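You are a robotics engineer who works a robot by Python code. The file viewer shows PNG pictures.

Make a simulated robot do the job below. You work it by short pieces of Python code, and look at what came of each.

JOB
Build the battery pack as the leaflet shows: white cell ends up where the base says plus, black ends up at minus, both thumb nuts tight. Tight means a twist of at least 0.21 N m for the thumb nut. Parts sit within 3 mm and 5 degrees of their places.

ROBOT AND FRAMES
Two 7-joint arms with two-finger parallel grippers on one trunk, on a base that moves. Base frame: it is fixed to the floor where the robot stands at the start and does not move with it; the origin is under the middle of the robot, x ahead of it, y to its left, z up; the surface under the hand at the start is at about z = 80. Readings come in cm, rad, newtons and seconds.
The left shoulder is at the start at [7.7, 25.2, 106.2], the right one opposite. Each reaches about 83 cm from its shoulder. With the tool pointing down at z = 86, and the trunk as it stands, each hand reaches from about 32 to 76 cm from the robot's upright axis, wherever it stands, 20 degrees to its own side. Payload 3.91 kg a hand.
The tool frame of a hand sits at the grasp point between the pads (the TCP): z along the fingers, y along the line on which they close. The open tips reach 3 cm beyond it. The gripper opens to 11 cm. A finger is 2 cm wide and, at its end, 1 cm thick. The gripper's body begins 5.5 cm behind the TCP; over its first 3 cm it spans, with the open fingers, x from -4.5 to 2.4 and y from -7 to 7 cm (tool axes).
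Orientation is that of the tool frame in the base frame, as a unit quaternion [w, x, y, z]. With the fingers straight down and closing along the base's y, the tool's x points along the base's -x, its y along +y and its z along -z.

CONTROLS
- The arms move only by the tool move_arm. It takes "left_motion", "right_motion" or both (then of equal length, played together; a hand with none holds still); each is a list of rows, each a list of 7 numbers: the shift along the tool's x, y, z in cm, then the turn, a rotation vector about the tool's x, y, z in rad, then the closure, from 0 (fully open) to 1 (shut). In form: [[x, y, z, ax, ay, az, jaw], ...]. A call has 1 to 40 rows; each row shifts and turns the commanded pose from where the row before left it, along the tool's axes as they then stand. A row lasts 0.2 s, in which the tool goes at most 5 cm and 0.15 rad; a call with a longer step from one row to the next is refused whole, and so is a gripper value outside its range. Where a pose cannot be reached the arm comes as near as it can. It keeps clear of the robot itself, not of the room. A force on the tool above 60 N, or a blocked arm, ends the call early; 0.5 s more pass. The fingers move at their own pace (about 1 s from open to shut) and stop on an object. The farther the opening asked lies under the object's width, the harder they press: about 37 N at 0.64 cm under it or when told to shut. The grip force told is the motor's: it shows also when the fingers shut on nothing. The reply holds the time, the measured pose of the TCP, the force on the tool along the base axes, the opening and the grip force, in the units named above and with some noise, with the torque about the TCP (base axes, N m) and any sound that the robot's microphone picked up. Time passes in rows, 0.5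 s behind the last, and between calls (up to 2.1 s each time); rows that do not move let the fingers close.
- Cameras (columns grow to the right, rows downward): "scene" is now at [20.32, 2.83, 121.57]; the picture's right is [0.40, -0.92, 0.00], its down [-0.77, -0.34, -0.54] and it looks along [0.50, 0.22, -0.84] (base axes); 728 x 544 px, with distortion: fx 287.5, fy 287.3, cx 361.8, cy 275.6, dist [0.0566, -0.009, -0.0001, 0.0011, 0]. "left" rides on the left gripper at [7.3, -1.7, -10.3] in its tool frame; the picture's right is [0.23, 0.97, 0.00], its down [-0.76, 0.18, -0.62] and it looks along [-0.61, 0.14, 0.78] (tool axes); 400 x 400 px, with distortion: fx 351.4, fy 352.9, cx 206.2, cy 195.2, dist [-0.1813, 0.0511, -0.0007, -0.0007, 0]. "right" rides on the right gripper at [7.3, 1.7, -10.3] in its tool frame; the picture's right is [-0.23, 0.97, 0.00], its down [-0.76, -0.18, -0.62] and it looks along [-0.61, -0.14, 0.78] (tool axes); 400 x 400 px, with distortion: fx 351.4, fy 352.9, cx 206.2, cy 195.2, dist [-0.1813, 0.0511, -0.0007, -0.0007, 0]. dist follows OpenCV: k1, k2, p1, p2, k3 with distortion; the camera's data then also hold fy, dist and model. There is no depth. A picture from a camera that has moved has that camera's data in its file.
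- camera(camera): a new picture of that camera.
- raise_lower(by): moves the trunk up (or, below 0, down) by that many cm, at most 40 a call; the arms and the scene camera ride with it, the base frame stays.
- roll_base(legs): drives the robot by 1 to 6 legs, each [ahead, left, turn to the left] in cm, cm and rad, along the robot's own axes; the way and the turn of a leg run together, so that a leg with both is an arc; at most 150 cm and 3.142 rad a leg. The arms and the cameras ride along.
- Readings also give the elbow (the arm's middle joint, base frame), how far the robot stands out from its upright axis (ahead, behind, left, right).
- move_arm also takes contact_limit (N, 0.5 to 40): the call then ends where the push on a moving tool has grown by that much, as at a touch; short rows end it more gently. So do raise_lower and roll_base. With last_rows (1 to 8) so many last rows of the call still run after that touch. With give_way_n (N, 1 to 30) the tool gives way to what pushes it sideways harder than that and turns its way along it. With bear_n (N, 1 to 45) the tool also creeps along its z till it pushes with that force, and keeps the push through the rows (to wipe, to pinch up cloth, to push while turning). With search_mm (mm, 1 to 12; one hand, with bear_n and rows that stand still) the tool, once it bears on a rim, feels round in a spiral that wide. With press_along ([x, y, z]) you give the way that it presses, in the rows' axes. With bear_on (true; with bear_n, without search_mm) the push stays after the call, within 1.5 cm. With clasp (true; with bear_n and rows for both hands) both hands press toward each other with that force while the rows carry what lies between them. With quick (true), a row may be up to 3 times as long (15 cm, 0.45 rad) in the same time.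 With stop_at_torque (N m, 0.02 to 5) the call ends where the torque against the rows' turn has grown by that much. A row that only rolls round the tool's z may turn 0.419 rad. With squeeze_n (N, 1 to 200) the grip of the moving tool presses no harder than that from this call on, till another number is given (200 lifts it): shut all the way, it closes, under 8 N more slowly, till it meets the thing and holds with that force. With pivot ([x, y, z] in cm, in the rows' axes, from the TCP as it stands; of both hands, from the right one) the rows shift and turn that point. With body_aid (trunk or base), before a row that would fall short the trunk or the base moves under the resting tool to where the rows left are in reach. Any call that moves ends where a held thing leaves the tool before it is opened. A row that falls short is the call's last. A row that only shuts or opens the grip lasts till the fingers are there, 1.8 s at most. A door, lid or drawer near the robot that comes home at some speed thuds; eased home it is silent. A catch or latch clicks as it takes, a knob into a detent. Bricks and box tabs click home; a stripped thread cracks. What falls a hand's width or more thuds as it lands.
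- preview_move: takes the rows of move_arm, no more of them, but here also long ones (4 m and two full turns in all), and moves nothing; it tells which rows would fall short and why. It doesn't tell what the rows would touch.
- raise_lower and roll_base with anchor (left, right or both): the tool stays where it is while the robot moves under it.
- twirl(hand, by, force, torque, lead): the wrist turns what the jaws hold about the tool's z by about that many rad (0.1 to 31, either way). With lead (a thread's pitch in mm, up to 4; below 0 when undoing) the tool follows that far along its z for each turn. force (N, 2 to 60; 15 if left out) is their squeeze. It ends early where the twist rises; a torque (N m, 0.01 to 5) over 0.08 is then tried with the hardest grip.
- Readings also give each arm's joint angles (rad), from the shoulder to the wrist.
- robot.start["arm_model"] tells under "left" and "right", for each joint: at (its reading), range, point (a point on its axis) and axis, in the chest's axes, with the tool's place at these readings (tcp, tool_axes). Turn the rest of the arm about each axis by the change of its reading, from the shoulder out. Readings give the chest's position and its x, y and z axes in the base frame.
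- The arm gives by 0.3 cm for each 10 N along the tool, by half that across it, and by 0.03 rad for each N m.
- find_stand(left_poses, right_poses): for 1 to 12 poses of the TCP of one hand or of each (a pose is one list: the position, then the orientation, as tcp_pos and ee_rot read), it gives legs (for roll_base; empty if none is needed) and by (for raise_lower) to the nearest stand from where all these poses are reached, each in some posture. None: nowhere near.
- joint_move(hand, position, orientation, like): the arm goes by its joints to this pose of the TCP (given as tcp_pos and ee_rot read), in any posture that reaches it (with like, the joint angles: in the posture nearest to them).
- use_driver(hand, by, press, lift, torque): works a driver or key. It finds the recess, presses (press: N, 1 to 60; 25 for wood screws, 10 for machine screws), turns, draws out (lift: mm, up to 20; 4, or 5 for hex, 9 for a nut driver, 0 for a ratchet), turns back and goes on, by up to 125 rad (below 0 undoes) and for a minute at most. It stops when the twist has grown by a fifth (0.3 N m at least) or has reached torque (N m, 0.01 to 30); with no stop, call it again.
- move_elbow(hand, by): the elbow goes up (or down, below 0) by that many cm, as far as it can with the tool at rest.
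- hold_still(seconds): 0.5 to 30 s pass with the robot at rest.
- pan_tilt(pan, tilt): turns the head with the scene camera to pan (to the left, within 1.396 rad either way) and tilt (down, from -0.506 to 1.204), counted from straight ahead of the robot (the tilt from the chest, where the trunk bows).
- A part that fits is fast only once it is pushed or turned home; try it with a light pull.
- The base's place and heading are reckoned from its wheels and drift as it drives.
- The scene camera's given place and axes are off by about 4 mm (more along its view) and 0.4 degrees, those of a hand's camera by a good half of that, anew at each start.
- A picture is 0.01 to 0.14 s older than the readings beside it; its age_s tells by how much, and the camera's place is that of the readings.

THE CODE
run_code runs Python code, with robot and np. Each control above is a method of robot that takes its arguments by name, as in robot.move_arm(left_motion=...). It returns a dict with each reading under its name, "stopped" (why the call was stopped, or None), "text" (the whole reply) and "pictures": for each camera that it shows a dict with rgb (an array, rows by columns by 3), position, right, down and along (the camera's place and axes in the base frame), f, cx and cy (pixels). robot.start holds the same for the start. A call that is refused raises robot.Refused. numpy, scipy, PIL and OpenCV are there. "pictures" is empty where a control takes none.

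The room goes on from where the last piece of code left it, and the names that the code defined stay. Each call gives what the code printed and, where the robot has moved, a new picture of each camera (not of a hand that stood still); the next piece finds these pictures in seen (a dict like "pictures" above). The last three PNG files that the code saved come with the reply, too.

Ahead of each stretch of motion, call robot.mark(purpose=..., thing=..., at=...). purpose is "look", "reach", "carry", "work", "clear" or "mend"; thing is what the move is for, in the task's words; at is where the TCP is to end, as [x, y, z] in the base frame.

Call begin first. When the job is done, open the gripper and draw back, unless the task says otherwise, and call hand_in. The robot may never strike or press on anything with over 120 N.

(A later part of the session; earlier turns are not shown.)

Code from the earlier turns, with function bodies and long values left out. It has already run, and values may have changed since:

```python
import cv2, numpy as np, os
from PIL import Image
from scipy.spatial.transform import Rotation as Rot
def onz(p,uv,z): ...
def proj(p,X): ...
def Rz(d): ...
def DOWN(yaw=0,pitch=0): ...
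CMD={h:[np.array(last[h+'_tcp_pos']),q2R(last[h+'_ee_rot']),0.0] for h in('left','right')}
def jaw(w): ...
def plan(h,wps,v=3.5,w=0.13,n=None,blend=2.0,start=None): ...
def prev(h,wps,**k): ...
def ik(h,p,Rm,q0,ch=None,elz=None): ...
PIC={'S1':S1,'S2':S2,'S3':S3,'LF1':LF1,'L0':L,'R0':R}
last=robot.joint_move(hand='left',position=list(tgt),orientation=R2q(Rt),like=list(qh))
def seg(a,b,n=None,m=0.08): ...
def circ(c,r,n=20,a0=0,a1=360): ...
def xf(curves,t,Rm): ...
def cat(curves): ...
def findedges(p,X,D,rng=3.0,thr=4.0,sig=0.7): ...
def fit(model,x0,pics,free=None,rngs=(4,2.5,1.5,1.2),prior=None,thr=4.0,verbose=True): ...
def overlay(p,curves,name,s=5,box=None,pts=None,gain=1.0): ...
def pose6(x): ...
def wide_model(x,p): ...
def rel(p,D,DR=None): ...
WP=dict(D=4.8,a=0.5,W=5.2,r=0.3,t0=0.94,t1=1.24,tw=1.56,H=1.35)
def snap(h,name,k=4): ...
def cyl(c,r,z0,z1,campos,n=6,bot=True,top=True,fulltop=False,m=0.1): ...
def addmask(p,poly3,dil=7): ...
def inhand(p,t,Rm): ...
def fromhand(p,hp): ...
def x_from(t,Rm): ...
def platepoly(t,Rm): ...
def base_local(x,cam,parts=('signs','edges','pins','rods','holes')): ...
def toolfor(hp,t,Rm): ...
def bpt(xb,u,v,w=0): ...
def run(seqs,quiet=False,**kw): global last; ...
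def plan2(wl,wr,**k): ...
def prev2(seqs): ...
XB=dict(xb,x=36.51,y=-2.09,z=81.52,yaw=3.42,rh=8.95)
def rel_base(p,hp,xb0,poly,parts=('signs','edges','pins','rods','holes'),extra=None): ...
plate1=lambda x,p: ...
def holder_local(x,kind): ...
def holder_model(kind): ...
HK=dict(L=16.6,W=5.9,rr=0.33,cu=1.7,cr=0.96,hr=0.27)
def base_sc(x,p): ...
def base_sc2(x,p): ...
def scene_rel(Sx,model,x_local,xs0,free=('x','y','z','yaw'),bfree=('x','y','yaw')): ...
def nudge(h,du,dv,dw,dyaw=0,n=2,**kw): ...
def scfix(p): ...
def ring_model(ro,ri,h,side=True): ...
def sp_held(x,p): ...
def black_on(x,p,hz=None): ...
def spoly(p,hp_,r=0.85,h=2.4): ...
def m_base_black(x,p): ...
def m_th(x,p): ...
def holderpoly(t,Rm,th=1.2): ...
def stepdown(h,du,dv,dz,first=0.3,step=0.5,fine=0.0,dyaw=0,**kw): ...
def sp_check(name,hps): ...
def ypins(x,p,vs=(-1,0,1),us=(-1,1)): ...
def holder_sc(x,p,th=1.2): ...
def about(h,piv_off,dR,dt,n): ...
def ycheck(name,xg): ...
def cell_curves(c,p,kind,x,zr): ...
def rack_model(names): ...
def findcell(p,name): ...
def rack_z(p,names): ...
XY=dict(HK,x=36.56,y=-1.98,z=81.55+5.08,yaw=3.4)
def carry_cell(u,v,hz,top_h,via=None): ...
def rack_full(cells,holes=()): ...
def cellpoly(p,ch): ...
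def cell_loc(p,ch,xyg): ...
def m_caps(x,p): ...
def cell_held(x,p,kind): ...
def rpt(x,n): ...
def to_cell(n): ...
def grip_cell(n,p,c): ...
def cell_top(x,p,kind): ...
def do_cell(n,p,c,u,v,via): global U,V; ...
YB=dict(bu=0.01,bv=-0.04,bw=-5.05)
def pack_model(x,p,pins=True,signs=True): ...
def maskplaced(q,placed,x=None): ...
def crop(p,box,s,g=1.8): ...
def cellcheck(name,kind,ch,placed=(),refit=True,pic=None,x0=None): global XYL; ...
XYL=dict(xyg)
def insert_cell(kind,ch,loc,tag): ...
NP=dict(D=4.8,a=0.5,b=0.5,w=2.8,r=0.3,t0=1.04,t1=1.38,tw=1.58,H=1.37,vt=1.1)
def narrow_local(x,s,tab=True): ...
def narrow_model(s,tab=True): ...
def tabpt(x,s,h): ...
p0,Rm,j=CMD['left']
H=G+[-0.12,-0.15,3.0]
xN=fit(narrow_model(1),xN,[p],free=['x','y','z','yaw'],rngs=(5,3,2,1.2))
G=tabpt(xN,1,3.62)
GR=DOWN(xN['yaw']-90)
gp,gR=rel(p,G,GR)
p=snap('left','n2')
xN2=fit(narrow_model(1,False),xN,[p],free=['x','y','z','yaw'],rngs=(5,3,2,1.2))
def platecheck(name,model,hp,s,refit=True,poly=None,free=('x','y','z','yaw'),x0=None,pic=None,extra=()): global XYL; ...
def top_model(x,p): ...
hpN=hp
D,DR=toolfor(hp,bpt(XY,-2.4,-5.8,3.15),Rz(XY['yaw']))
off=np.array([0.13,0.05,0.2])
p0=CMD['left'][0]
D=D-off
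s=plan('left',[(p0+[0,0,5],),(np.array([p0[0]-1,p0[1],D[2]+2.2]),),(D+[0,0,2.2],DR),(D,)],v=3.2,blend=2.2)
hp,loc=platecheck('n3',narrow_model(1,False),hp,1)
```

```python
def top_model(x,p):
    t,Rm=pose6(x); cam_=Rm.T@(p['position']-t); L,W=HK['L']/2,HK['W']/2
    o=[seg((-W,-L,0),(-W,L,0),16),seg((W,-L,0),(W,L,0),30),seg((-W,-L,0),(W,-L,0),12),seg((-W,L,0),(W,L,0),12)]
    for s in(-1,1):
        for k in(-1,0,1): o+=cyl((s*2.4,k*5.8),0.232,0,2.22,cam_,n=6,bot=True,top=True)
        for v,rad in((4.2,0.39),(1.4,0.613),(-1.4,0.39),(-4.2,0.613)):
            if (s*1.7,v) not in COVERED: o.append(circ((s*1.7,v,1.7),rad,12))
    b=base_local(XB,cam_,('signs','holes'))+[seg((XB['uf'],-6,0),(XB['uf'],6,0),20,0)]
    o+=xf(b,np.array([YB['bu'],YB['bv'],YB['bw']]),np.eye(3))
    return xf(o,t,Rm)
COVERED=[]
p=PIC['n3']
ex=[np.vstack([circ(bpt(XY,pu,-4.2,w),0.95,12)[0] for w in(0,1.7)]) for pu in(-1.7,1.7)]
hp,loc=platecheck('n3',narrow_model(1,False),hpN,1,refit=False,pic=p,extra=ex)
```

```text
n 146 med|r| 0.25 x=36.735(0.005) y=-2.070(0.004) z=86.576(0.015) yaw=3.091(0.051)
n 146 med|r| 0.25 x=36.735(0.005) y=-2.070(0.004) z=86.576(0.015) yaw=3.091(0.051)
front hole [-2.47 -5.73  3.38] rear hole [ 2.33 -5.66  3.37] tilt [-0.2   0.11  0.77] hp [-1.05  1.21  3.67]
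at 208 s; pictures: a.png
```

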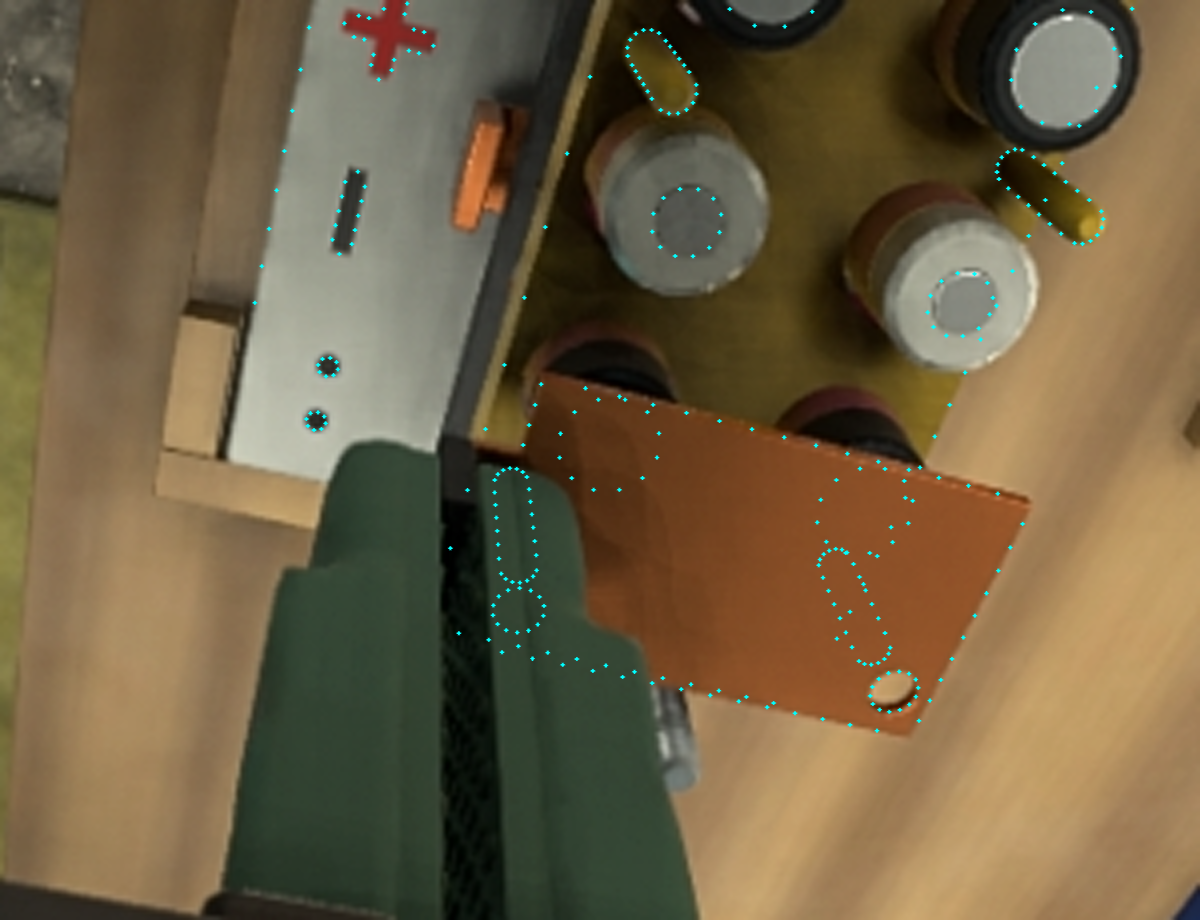

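```python
r=stepdown('left',0.02,-0.06,0.65,first=0.35,step=0.3,dyaw=-0.6,contact_limit=3)
hp,loc=platecheck('n4',narrow_model(1,False),hpN,1,refit=False,extra=ex)
Image.fromarray(crop(PIC['n4'],(300,150,345,195),20,1.6)).save('b.png')
```

```text
left t 209.1 pos [33.37 -7.08 92.8 ] err [ 0.12 -0.01  0.26] rerr(deg) [-0.15  0.11  0.27] F [-0.2, 0.2, 0.0] M [-0.03, 0.04, -0.05] open 0.28 grip 37.2
  | left joints allow a turn about the tool's z of: [3.316, -2.793]
n4 T [33.45 -7.05 92.79] T-cmd [0.2  0.02 0.24] rot [-0.05  0.15  0.3 ] T-tcp [ 0.08  0.03 -0.01]
n 143 med|r| 0.25 x=36.729(0.005) y=-2.097(0.004) z=86.505(0.014) yaw=3.117(0.061)
n 143 med|r| 0.25 x=36.729(0.005) y=-2.097(0.004) z=86.505(0.014) yaw=3.117(0.061)
front hole [-2.34 -5.84  2.62] rear hole [ 2.46 -5.84  2.6 ] tilt [-0.04  0.15 -0.02] hp [-1.05  1.21  3.67]
at 209 s; pictures: scene, left, a.png, b.png
```

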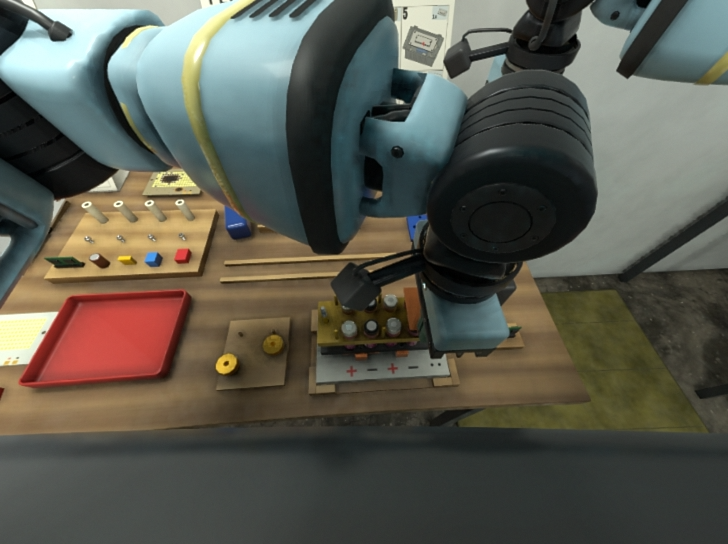

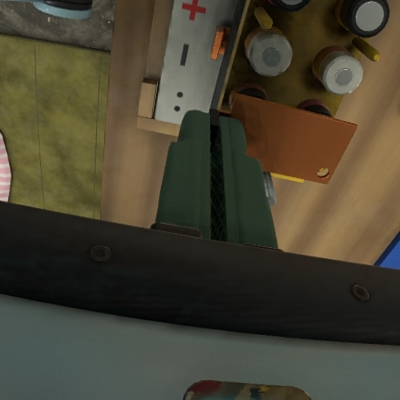

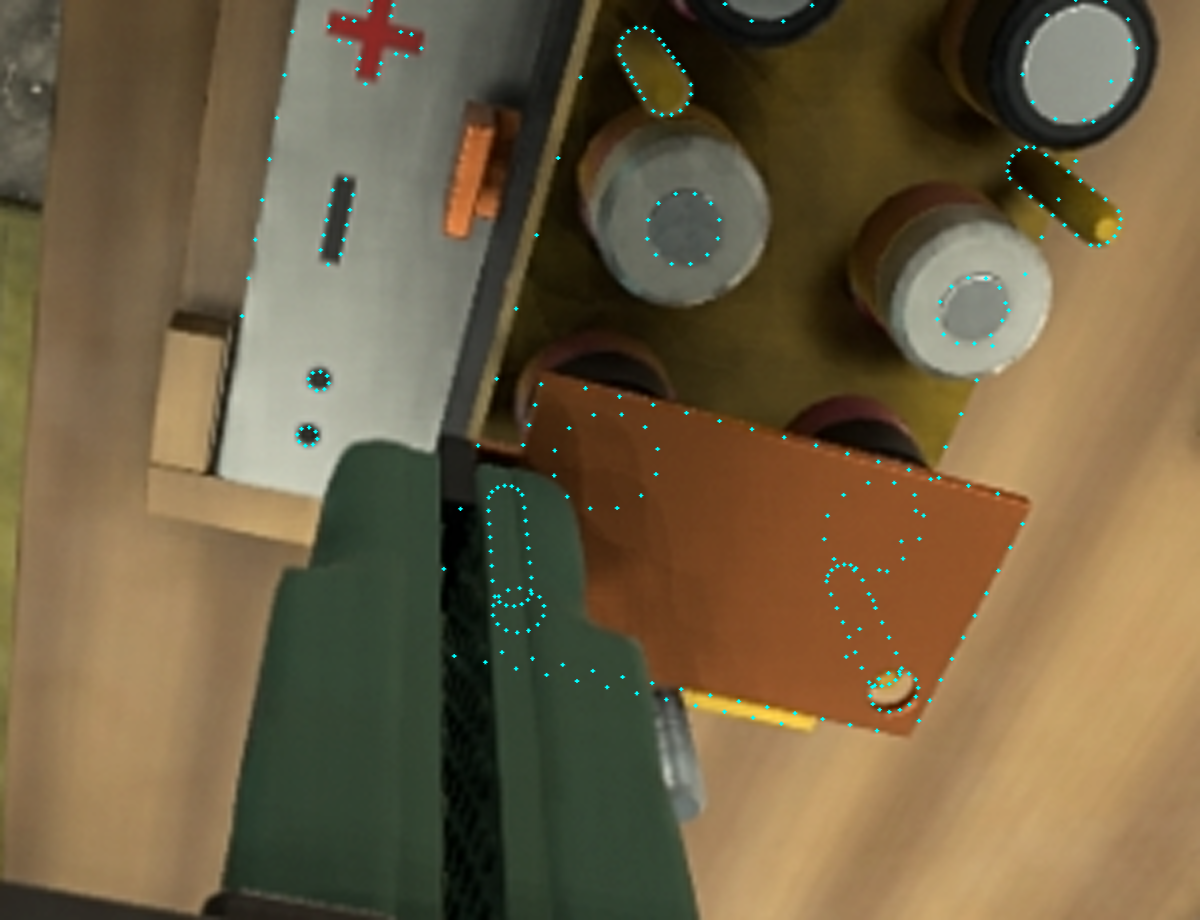

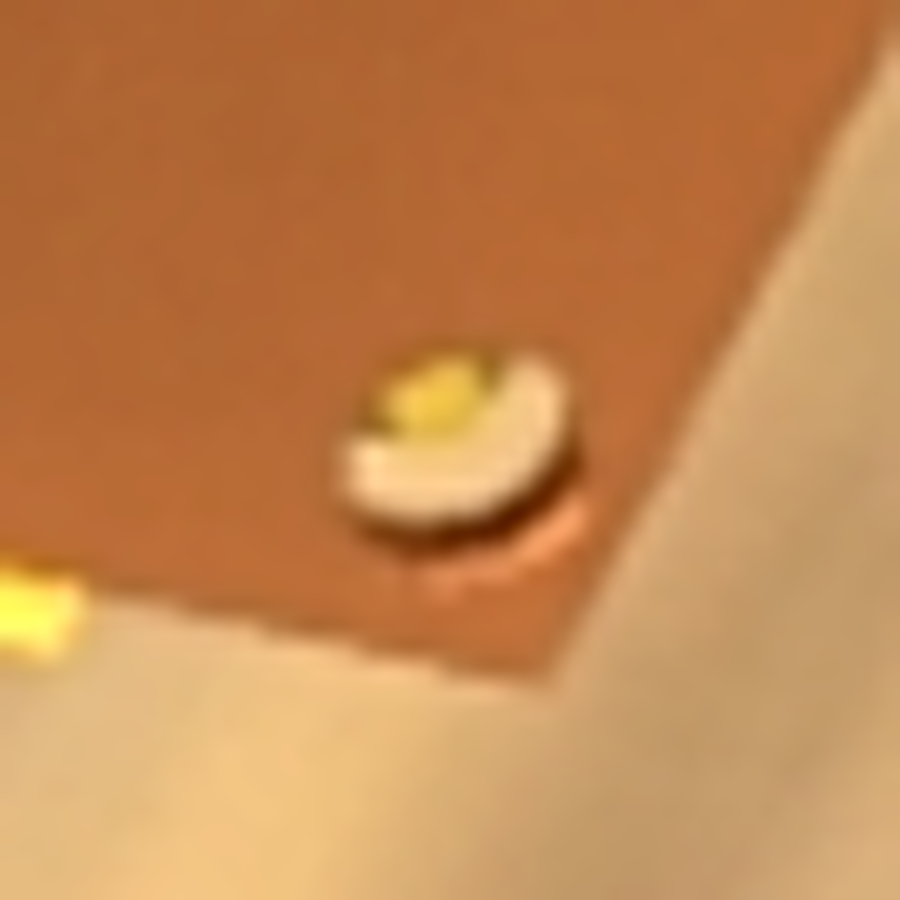

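```python
r=stepdown('left',-0.03,0.02,0.8,first=0.2,step=0.2,contact_limit=3)
hp,loc=platecheck('n5',narrow_model(1,False),hpN,1,refit=False,extra=ex)
Image.fromarray(crop(PIC['n5'],(300,150,345,195),20,1.6)).save('b.png')
```

```text
left t 210.9 pos [33.28 -6.82 92.15] err [0.06 0.23 0.41] rerr(deg) [-0.15  0.11  0.27] F [-0.4, 0.0, -0.4] M [0.0, -0.02, 0.0] open 0.28 grip 37.4
STOPPED: stopped in row 5 (left hand): the force on the tool changed by as much as was asked; the commanded pose now lies on the row's line, as far along as the tool got
  | left joints allow a turn about the tool's z of: [3.316, -2.618] / stopped in row 5 (left hand): the force on the tool changed by as much as was asked; the commanded pose now lies on the row's line, as far along as the tool got
n5 T [33.39 -6.86 92.16] T-cmd [0.17 0.18 0.26] rot [-0.2   0.17  0.31] T-tcp [ 0.11 -0.04  0.01]
n 159 med|r| 0.15 x=36.671(0.004) y=-2.039(0.003) z=86.575(0.010) yaw=3.276(0.040)
n 159 med|r| 0.15 x=36.671(0.004) y=-2.039(0.003) z=86.575(0.010) yaw=3.276(0.040)
front hole [-2.35 -5.71  1.93] rear hole [ 2.45 -5.73  1.91] tilt [-0.2   0.18 -0.17] hp [-1.05  1.21  3.67]
at 211 s; pictures: scene, left, a.png, b.png
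```

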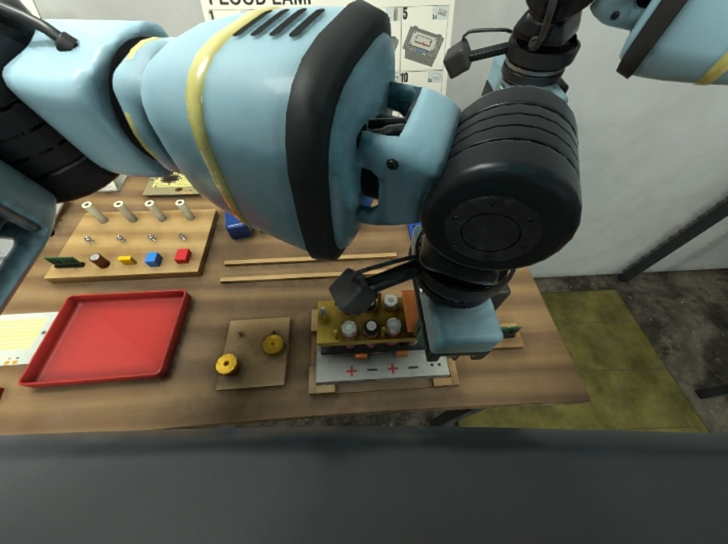

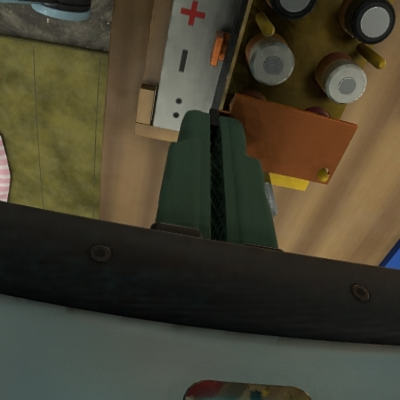

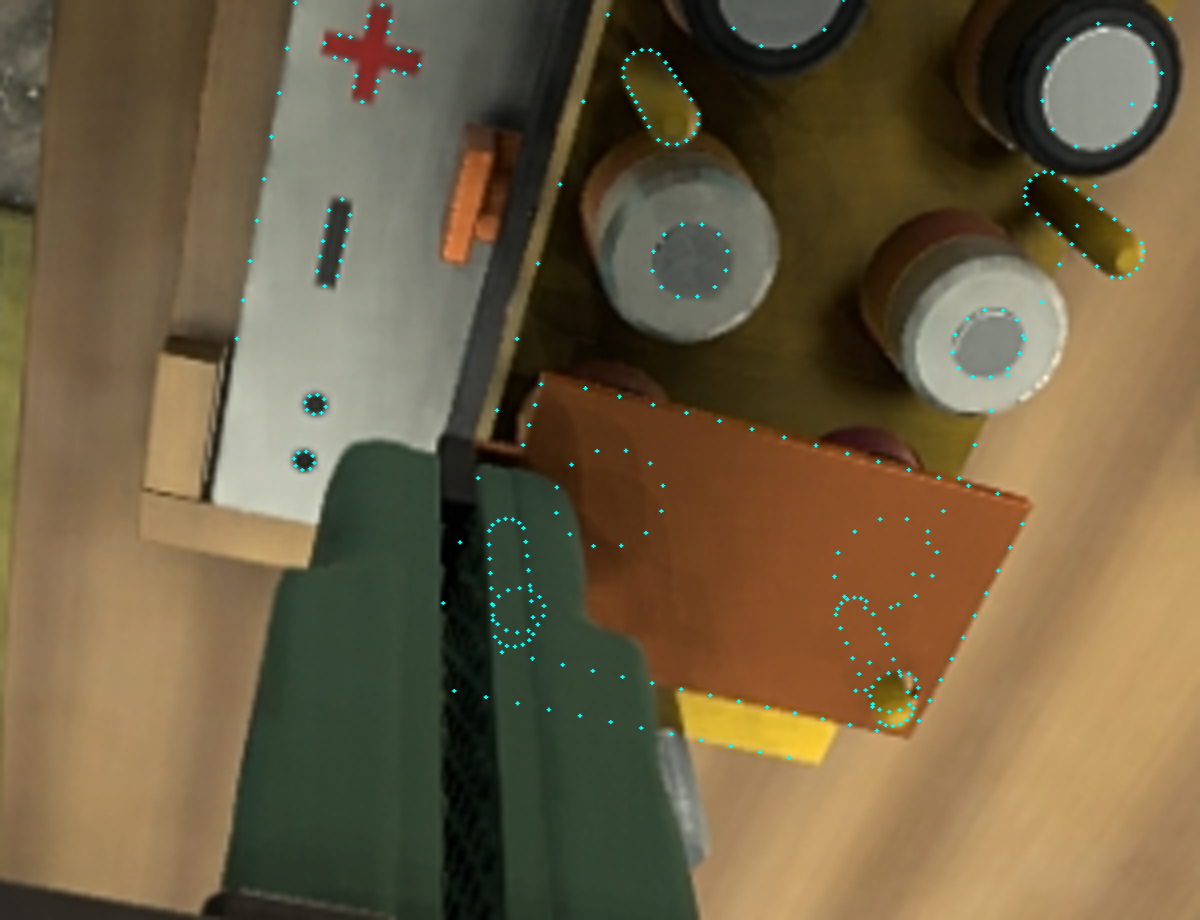

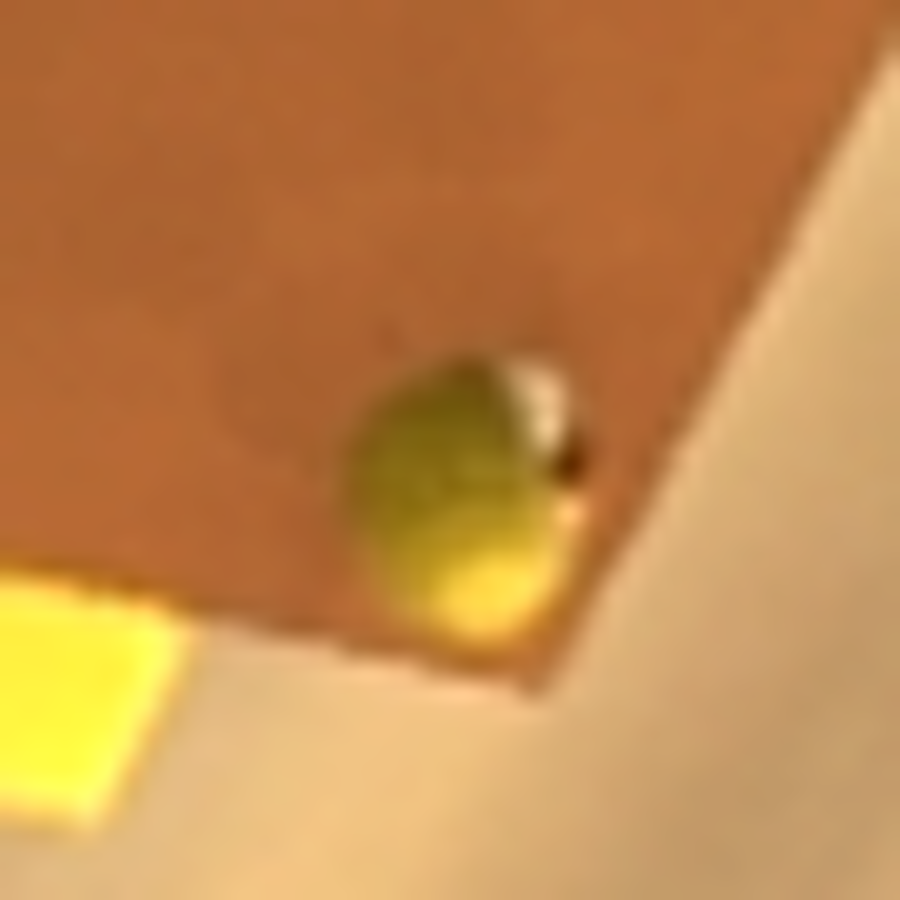

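```python
ims=[]
for nm,p in PIC.items():
    for tag,P in (('red',[29.6,49.5,80.2]),('wide',[82,43.5,80.2])):
        d=np.array(P)-p['position']
        if d@p['along']/np.linalg.norm(d)<0.45: continue
        uv=proj(p,np.array([P]))[0]; H,W=p['rgb'].shape[:2]
        if 5<uv[0]<W-5 and 5<uv[1]<H-5 and (p.get('hand','scene')=='scene' or uv[1]<230): print(nm,tag,uv,np.linalg.norm(d))
```

```text
S1 red [129.09 272.64] 63.05302689007086
S1 wide [313.13 123.19] 84.67554664718733
S2 red [256.28 344.85] 62.489696750744436
S2 wide [441.29 262.24] 84.89486556912615
S3 wide [171.91 149.3 ] 85.64903852350008
LF1 wide [43.27 49.64] 60.8639948229867
S4 wide [171.12 148.4 ] 85.46871006397603
S5 wide [171.18 148.5 ] 85.50759556904872
S6 wide [171.66 149.08] 85.59385375130623
S7 wide [171.67 149.05] 85.60098772794622
S8 wide [171.67 149.05] 85.60098772794622
S9 wide [171.3  148.61] 85.51212896425862
S10 wide [172.05 149.5 ] 85.68515915839802
S11 wide [170.89 148.17] 85.42107760968601
S12 wide [170.45 147.6 ] 85.31782053006276
S13 wide [170.39 147.59] 85.31577403974015
S14 wide [170.43 147.67] 85.32801943089972
S15 wide [170.54 147.65] 85.33180591080912
S16 wide [170.42 147.62] 85.31577403974015
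S17 wide [170.34 147.63] 85.31372984461528
S18 wide [170.44 147.62] 85.32291954686032
S19 wide [170.   147.17] 85.23961754958782
at 211 s; pictures: none, as the robot has not moved
```

```python
Image.fromarray(cv2.resize(PIC['S2']['rgb'],None,fx=2,fy=2,interpolation=cv2.INTER_CUBIC)).save('a.png')
Image.fromarray(np.hstack([crop(PIC['S2'],(226,315,296,375),11,1.2),crop(PIC['S1'],(95,243,165,303),11,1.2)])).save('b.png')
Image.fromarray(np.hstack([crop(PIC['S2'],(416,242,466,282),14,1.2),crop(PIC['S3'],(147,130,197,170),14,1.2)])).save('c.png')
```

```text
at 211 s; pictures: a.png, b.png, c.png
```

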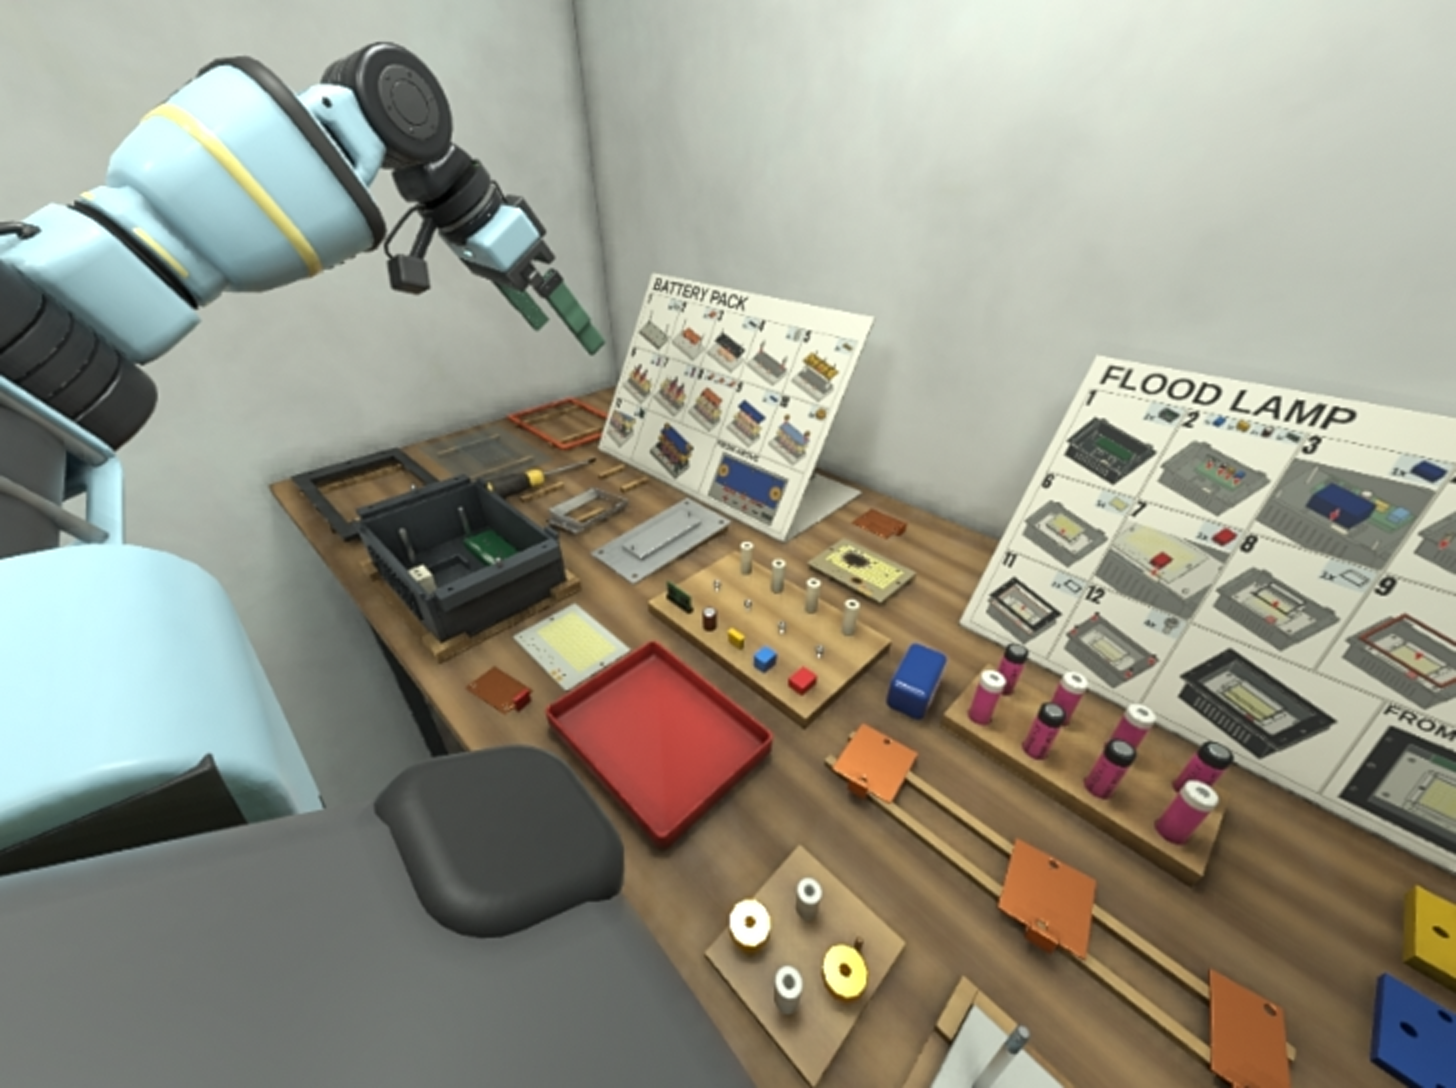

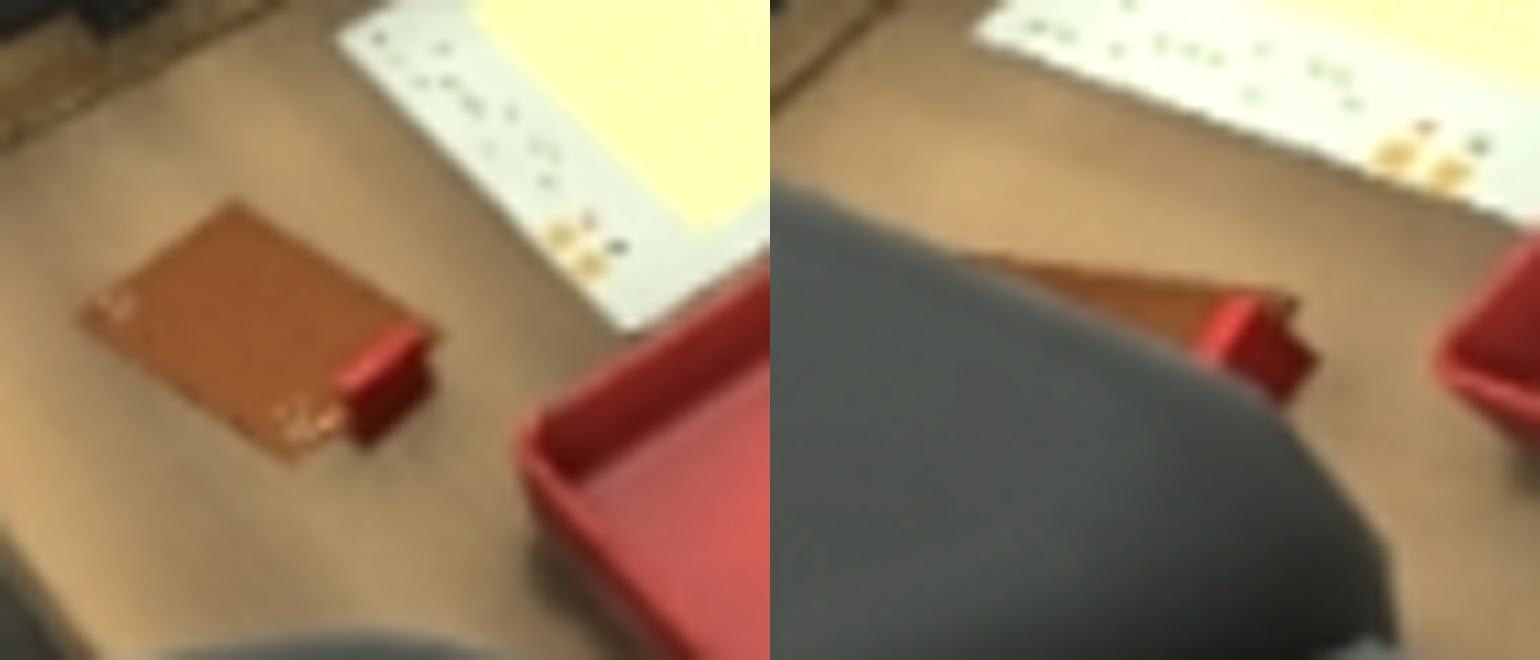

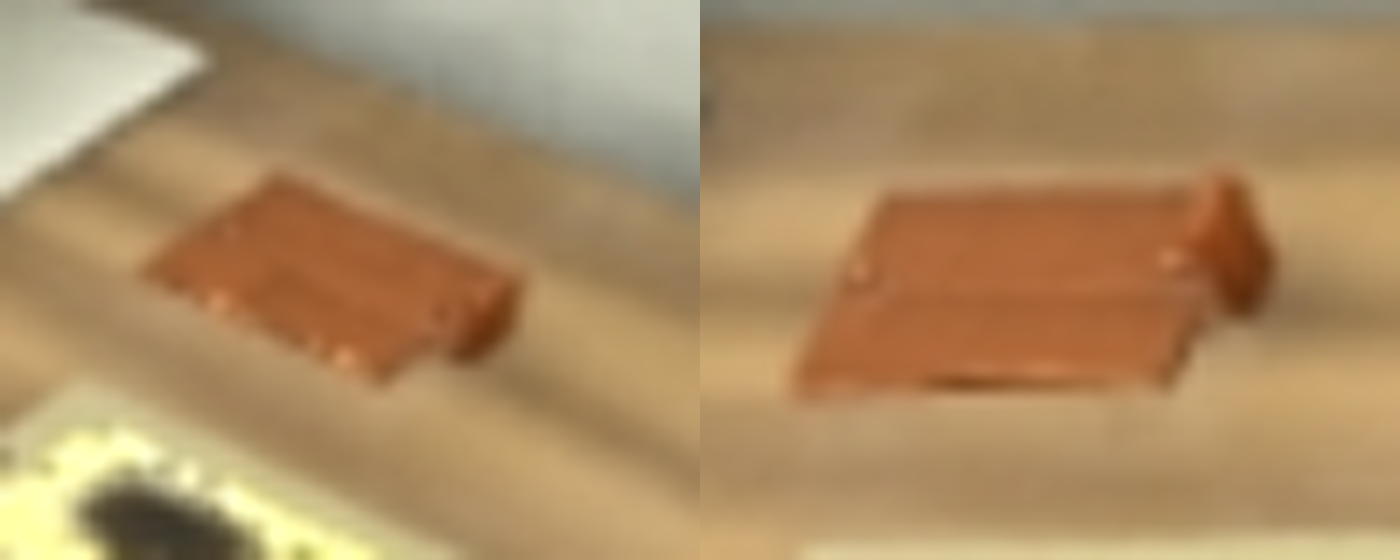

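```python
p=PIC['S2']
def at(u,v,s,box): return np.array([box[0]+u/s-0.5,box[1]+v/s-0.5])
h1=onz(p,at(300,418,11,(226,315)),80.05); h2=onz(p,at(116,305,11,(226,315)),80.05); print(h1,h2,np.linalg.norm(h2-h1))
xR=fit(narrow_model(-1),dict(x=h1[0],y=h1[1],z=80.05,yaw=np.degrees(np.arctan2(*(h2-h1)[1::-1]))),[p],free=['x','y','yaw'],rngs=(2,1.5,1.2))
overlay(p,narrow_model(-1)(xR,p),'a.png',14,(226,315,296,375))
print('tray corner',onz(p,at(525,440,11,(226,315)),81.8),'tab',tabpt(xR,-1,0))
h1=onz(p,at(440,318,14,(416,242)),80.05); h2=onz(p,at(228,228,14,(416,242)),80.05); print(h1,h2,np.linalg.norm(h2-h1))
xW=fit(wide_model,dict(WP,x=h1[0],y=h1[1],z=80.05,yaw=np.degrees(np.arctan2(*(h2-h1)[1::-1]))),[p],free=['x','y','yaw'],rngs=(2,1.5,1.2))
overlay(p,wide_model(xW,p),'b.png',14,(416,242,466,282))
xW3=fit(wide_model,xW,[PIC['S3']],free=['x','y','yaw'],rngs=(2,1.5,1.2))
G=tabpt(xR,-1,3.62); GR=DOWN(xR['yaw']-90)
p0,Rm,j=CMD['left']
print(last['left_joint angles'],last['left_elbow'] if 'left_elbow' in last else [k for k in last])
```

```text
[28.32 48.29 80.05] [26.95 52.96 80.05] 4.8617472483830895
n 79 med|r| 0.38 x=28.255(0.029) y=48.187(0.027) yaw=105.699(0.585)
tray corner [30.56 43.73 81.8 ] tab [29.64 47.32 80.05]
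[82.54 41.97 80.05] [82.13 46.88 80.05] 4.927789364789528
n 78 med|r| 0.23 x=82.305(0.051) y=42.073(0.028) yaw=94.676(0.922)
n 78 med|r| 0.31 x=82.068(0.042) y=41.722(0.020) yaw=94.213(0.682)
[2.278, 0.031, -1.538, 1.936, 1.717, -1.548, 0.384] [40.63, 23.39, 111.28]
at 211 s; pictures: a.png, b.png
```

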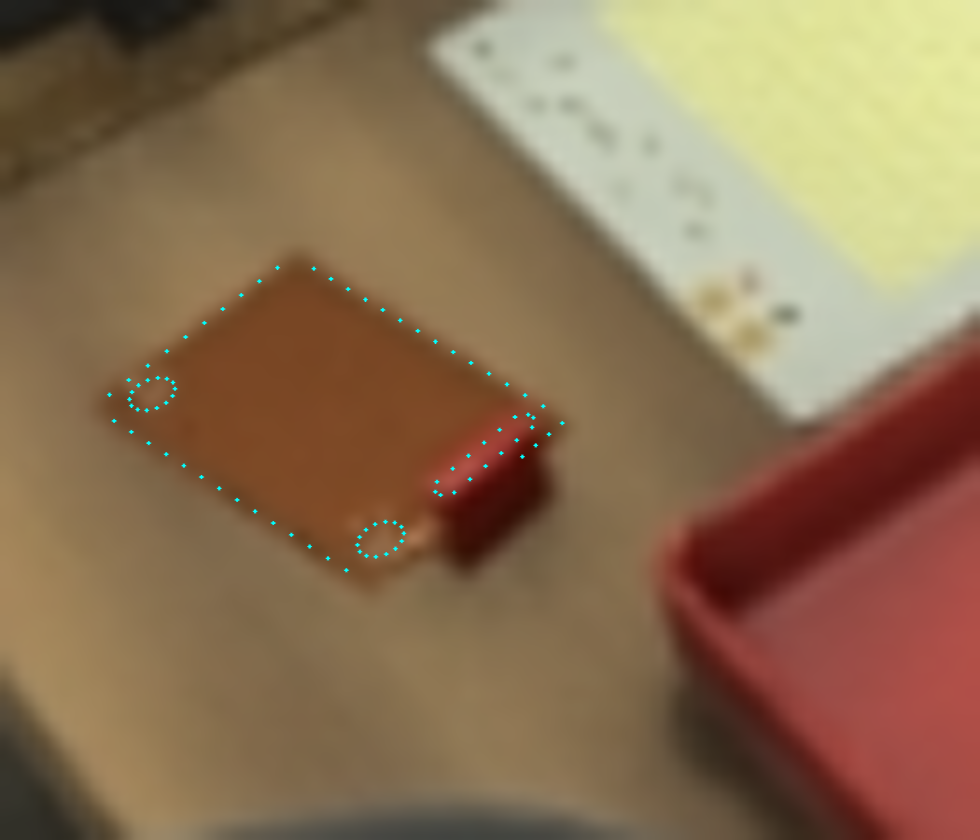

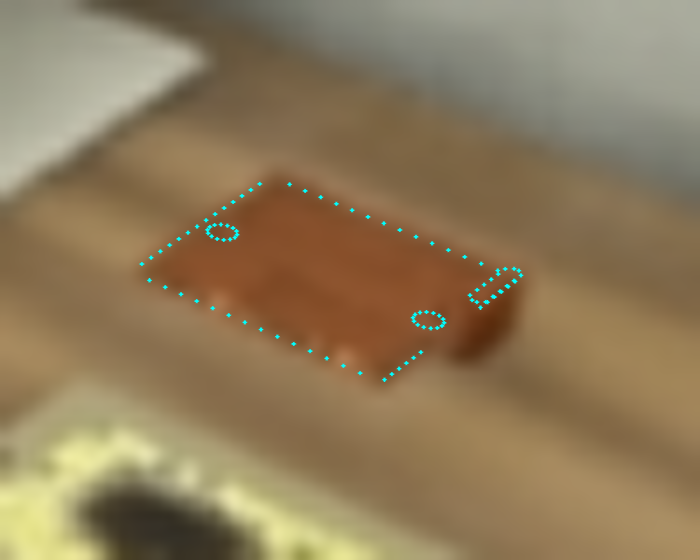

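```python
H=G+[-0.1,-0.1,3.2]
wps=[(p0+[0,0,3.6],None,jaw(1.8)),(np.array([35,22,96.0]),DOWN(-35),jaw(2.4)),(H+[0.8,-1.5,5.5],GR,jaw(2.4)),(H,)]
r=prev('left',wps,v=3.8,blend=3)
print([ (j['range']) for j in robot.start['arm_model']['left']['joints']] if 'joints' in robot.start['arm_model']['left'] else robot.start['arm_model']['left'])
```

```text
every row is in reach
{'at': [0.17366, 2.35148, 0.68085, 1.98409, 2.27992, -1.41686, 0.77562], 'range': [[-1.15192, 2.96706], [-0.40143, 2.56563], [-2.56563, 2.56563], [0.03491, 2.51327], [-2.86234, 2.86234], [-2.00713, 2.00713], [-3.00197, 3.00197]], 'point': [[2.0, 18.2, 0.0], [2.0, 25.2, 0.0], [0.79, 32.29, 6.92], [0.02, 47.51, 24.8], [7.19, 42.14, 29.83], [21.37, 27.7, 35.0], [24.31, 27.7, 30.36]], 'axis': [[0.0, -1.0, 0.0], [0.985, 0.0, 0.1727], [0.1216, -0.7104, -0.6932], [0.7153, 0.5469, -0.435], [-0.679, 0.691, -0.2478], [-0.591, -0.7148, -0.3738], [-0.5344, -0.0001, 0.8452]], 'slides': [False, False, False, False, False, False, False], 'tcp': [31.53, 27.7, 18.94], 'tool_axes': [[-0.8452, -0.0012, -0.5344], [-0.0011, 1.0, -0.0006], [0.5344, 0.0001, -0.8452]]}
at 211 s; pictures: scene
```

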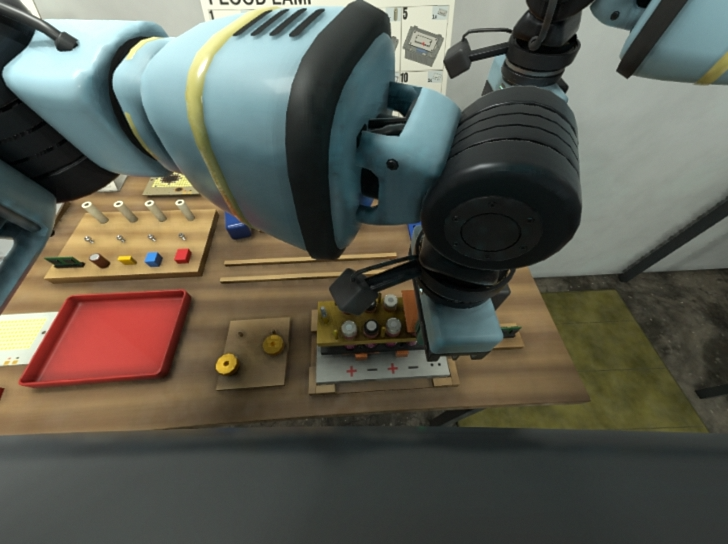

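```python
s=plan('left',wps,start=(p0,Rm,jaw(1.6)),v=3.8,blend=3)
q=np.array(last['left_joint angles'])
for i,(P_,R_,j_) in enumerate(s):
    q,e,m,el=ik('left',P_,R_,q)
    if i%3==0 or i==len(s)-1: print(P_,np.round(q,2),'%.2f %.2f'%(e,m),el)
```

```text
[33.22 -7.05 93.56] [ 2.3   0.03 -1.51  1.93  1.75 -1.57  0.38] 0.00 0.43 [ 40.51  23.02 111.99]
[33.78  2.05 95.66] [ 2.34  0.31 -1.48  2.15  1.82 -1.59  0.61] 0.00 0.36 [ 39.53  32.4  113.26]
[34.45 13.09 95.85] [ 2.36  0.68 -1.48  2.34  1.86 -1.61  0.78] 0.00 0.17 [ 34.59  43.9  112.65]
[34.6  23.92 95.69] [ 2.37  1.08 -1.49  2.42  1.86 -1.67  0.82] 0.00 0.09 [ 25.43  53.12 110.71]
[32.62 34.1  94.15] [ 2.35  1.47 -1.52  2.45  1.8  -1.72  0.84] 0.00 0.06 [ 13.83  57.99 107.79]
[30.63 44.16 92.43] [ 2.32  1.78 -1.54  2.35  1.7  -1.75  0.8 ] 0.00 0.16 [  3.86  58.37 105.6 ]
[29.54 47.22 86.87] [ 2.25  1.88 -1.68  2.32  1.55 -1.6   0.72] 0.00 0.19 [  0.56  57.81 105.12]
at 211 s; pictures: none, as the robot has not moved
```

```python
robot.mark(purpose='reach',thing='narrow top plate with the red tab',at=list(G))
wps=[(p0+[0,0,3.6],None,jaw(1.8)),(np.array([38.5,22,95.5]),DOWN(-35),jaw(2.4)),(H+[0.8,-1.2,5.0],GR,jaw(2.4)),(H,)]
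s=[(p0,Rm,jaw(1.6))]*3+plan('left',wps,start=(p0,Rm,jaw(1.6)),v=3.9,blend=3)
r=run({'left':s})
p=snap('left','r1')
xR=fit(narrow_model(-1),xR,[p],free=['x','y','yaw'],rngs=(8,5,3,2,1.2))
xR=fit(narrow_model(-1),xR,[p],free=['x','y','z','yaw'],rngs=(2,1.2))
overlay(p,narrow_model(-1)(xR,p),'a.png',gain=1.4)
S=snap('scene','S20'); Image.fromarray(crop(S,(300,270,470,400),7,1.2)).save('b.png')
```

```text
left t 215.9 pos [29.29 47.24 86.77] err [-0.25  0.02 -0.1 ] rerr(deg) [-0.23 -0.03  0.17] F [-0.4, 0.2, -0.9] M [0.01, 0.01, 0.0] open 2.36 grip 0.1
  | left joints allow a turn about the tool's z of: [3.665, -2.269]
r1 T [29.33 47.36 86.88] T-cmd [-0.21  0.14  0.01] rot [-0.3   0.02  0.08] T-tcp [0.04 0.12 0.11]
n 78 med|r| 0.24 x=28.051(0.007) y=48.427(0.005) yaw=104.751(0.119)
n 78 med|r| 0.22 x=28.055(0.009) y=48.440(0.013) z=80.022(0.029) yaw=104.704(0.121)
at 216 s; pictures: scene, left, a.png, b.png
```

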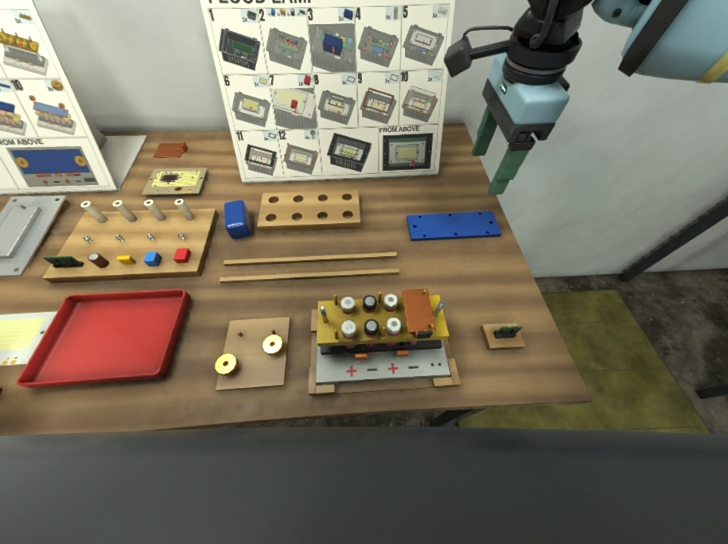

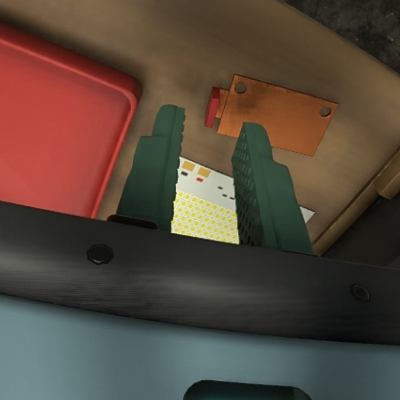

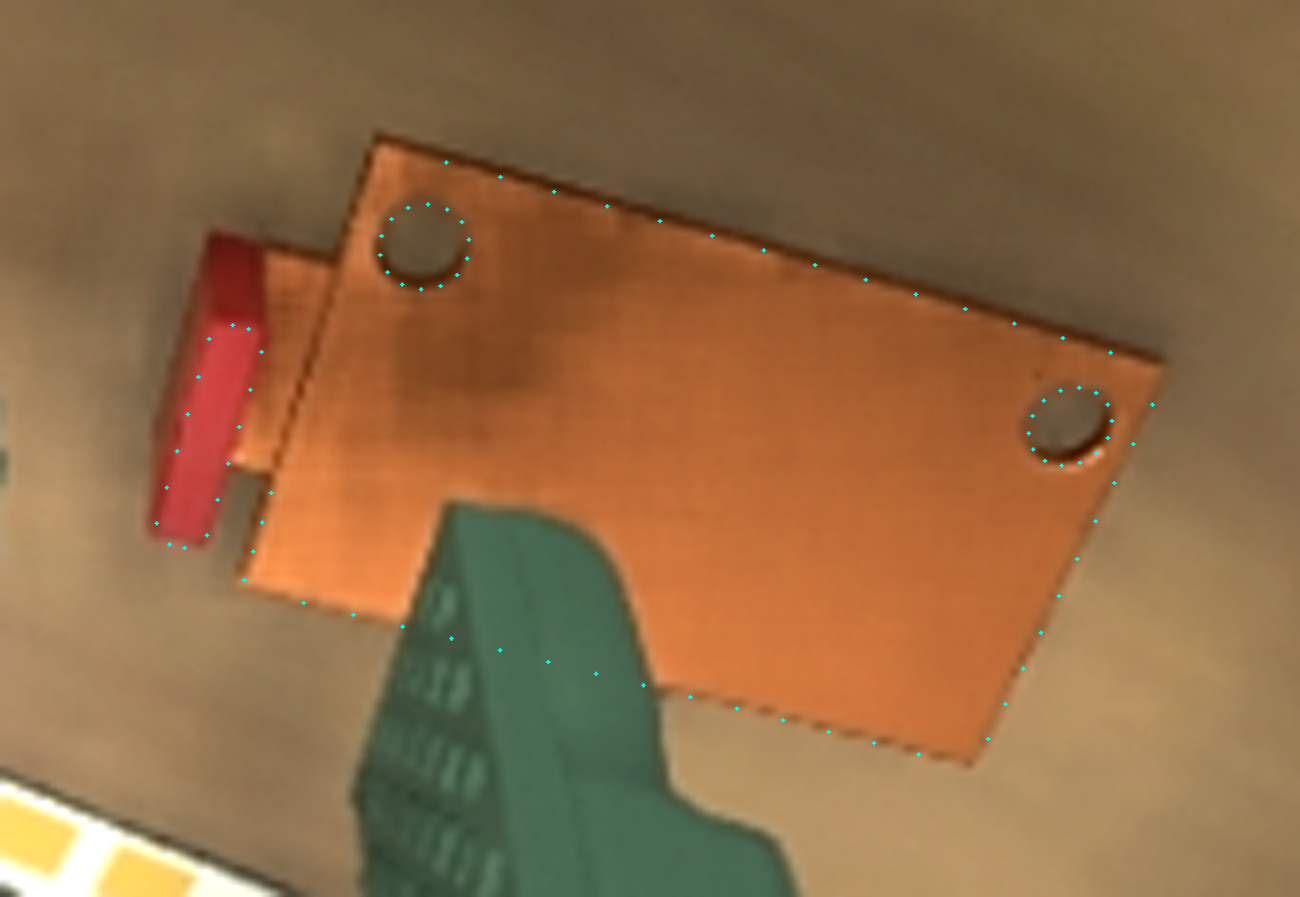

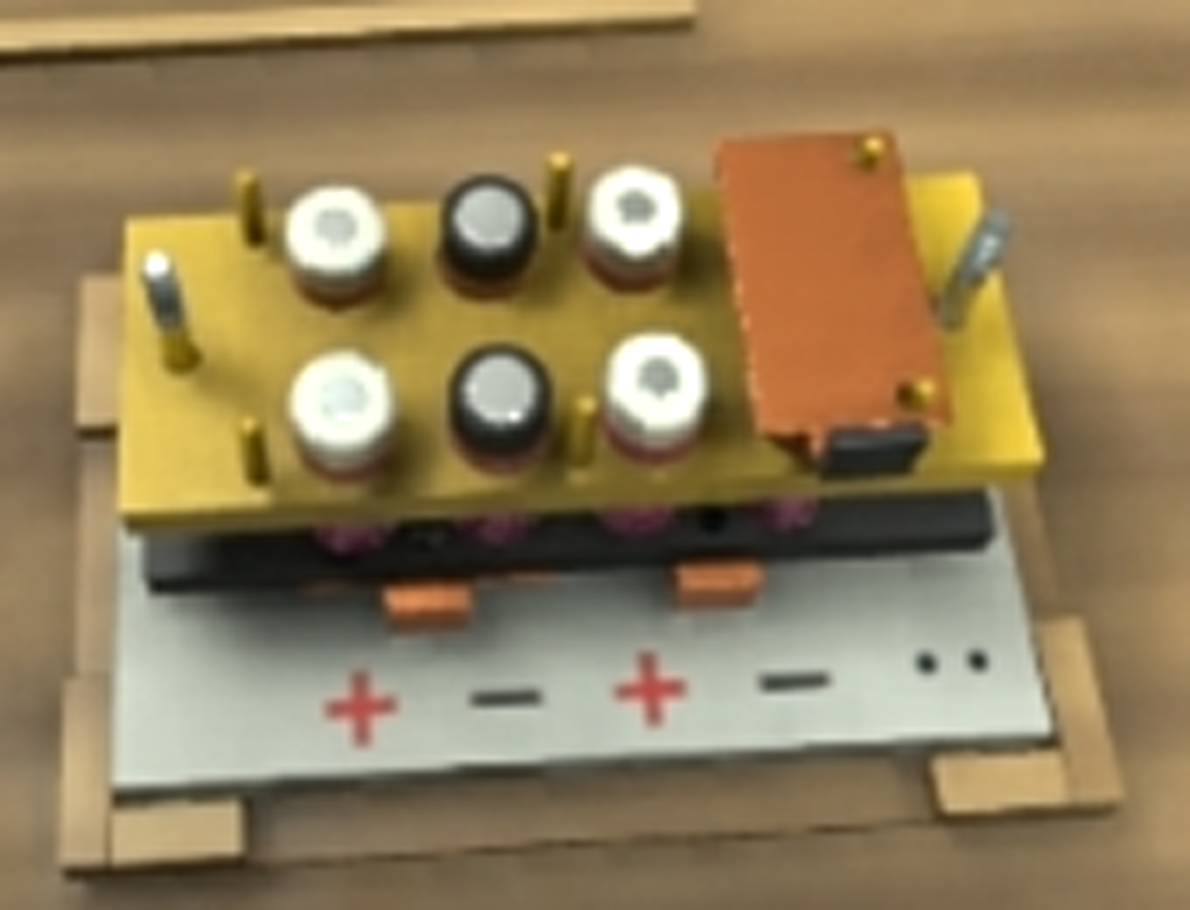

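```python
G=tabpt(xR,-1,3.64); GR=DOWN(xR['yaw']-90)
gp,gR=rel(p,G,GR)
r=run({'left':plan('left',[(gp+[0,0,1.2],gR,jaw(1.8)),(gp,gR,jaw(1.4))],v=1.5)+[(gp,gR,1.0)]*2})
p=snap('left','r2')
xR2=fit(narrow_model(-1,False),xR,[p],free=['x','y','z','yaw'],rngs=(5,3,2,1.2))
overlay(p,narrow_model(-1)(xR2,p),'a.png',gain=1.4)
hpR=inhand(p,*pose6(xR2)); print(hpR[0],np.degrees(Rot.from_matrix(DOWN(-90)@hpR[1]).as_rotvec()))
```

```text
left t 217.9 pos [29.58 47.48 83.68] err [-0.06  0.07  0.03] rerr(deg) [-0.19  0.03  0.33] F [-0.5, 0.1, 0.4] M [0.0, 0.0, 0.04] open 0.27 grip 36.7
  | left joints allow a turn about the tool's z of: [3.665, -2.269]
r2 T [29.68 47.52 83.49] T-cmd [ 0.05  0.11 -0.16] rot [-0.18  0.13  0.37] T-tcp [ 0.1   0.04 -0.19]
n 62 med|r| 0.12 x=28.212(0.008) y=48.380(0.014) z=79.863(0.023) yaw=104.926(0.111)
[1.19 1.2  3.64] [-0.08  0.14 -0.06]
at 218 s; pictures: scene, left, a.png
```

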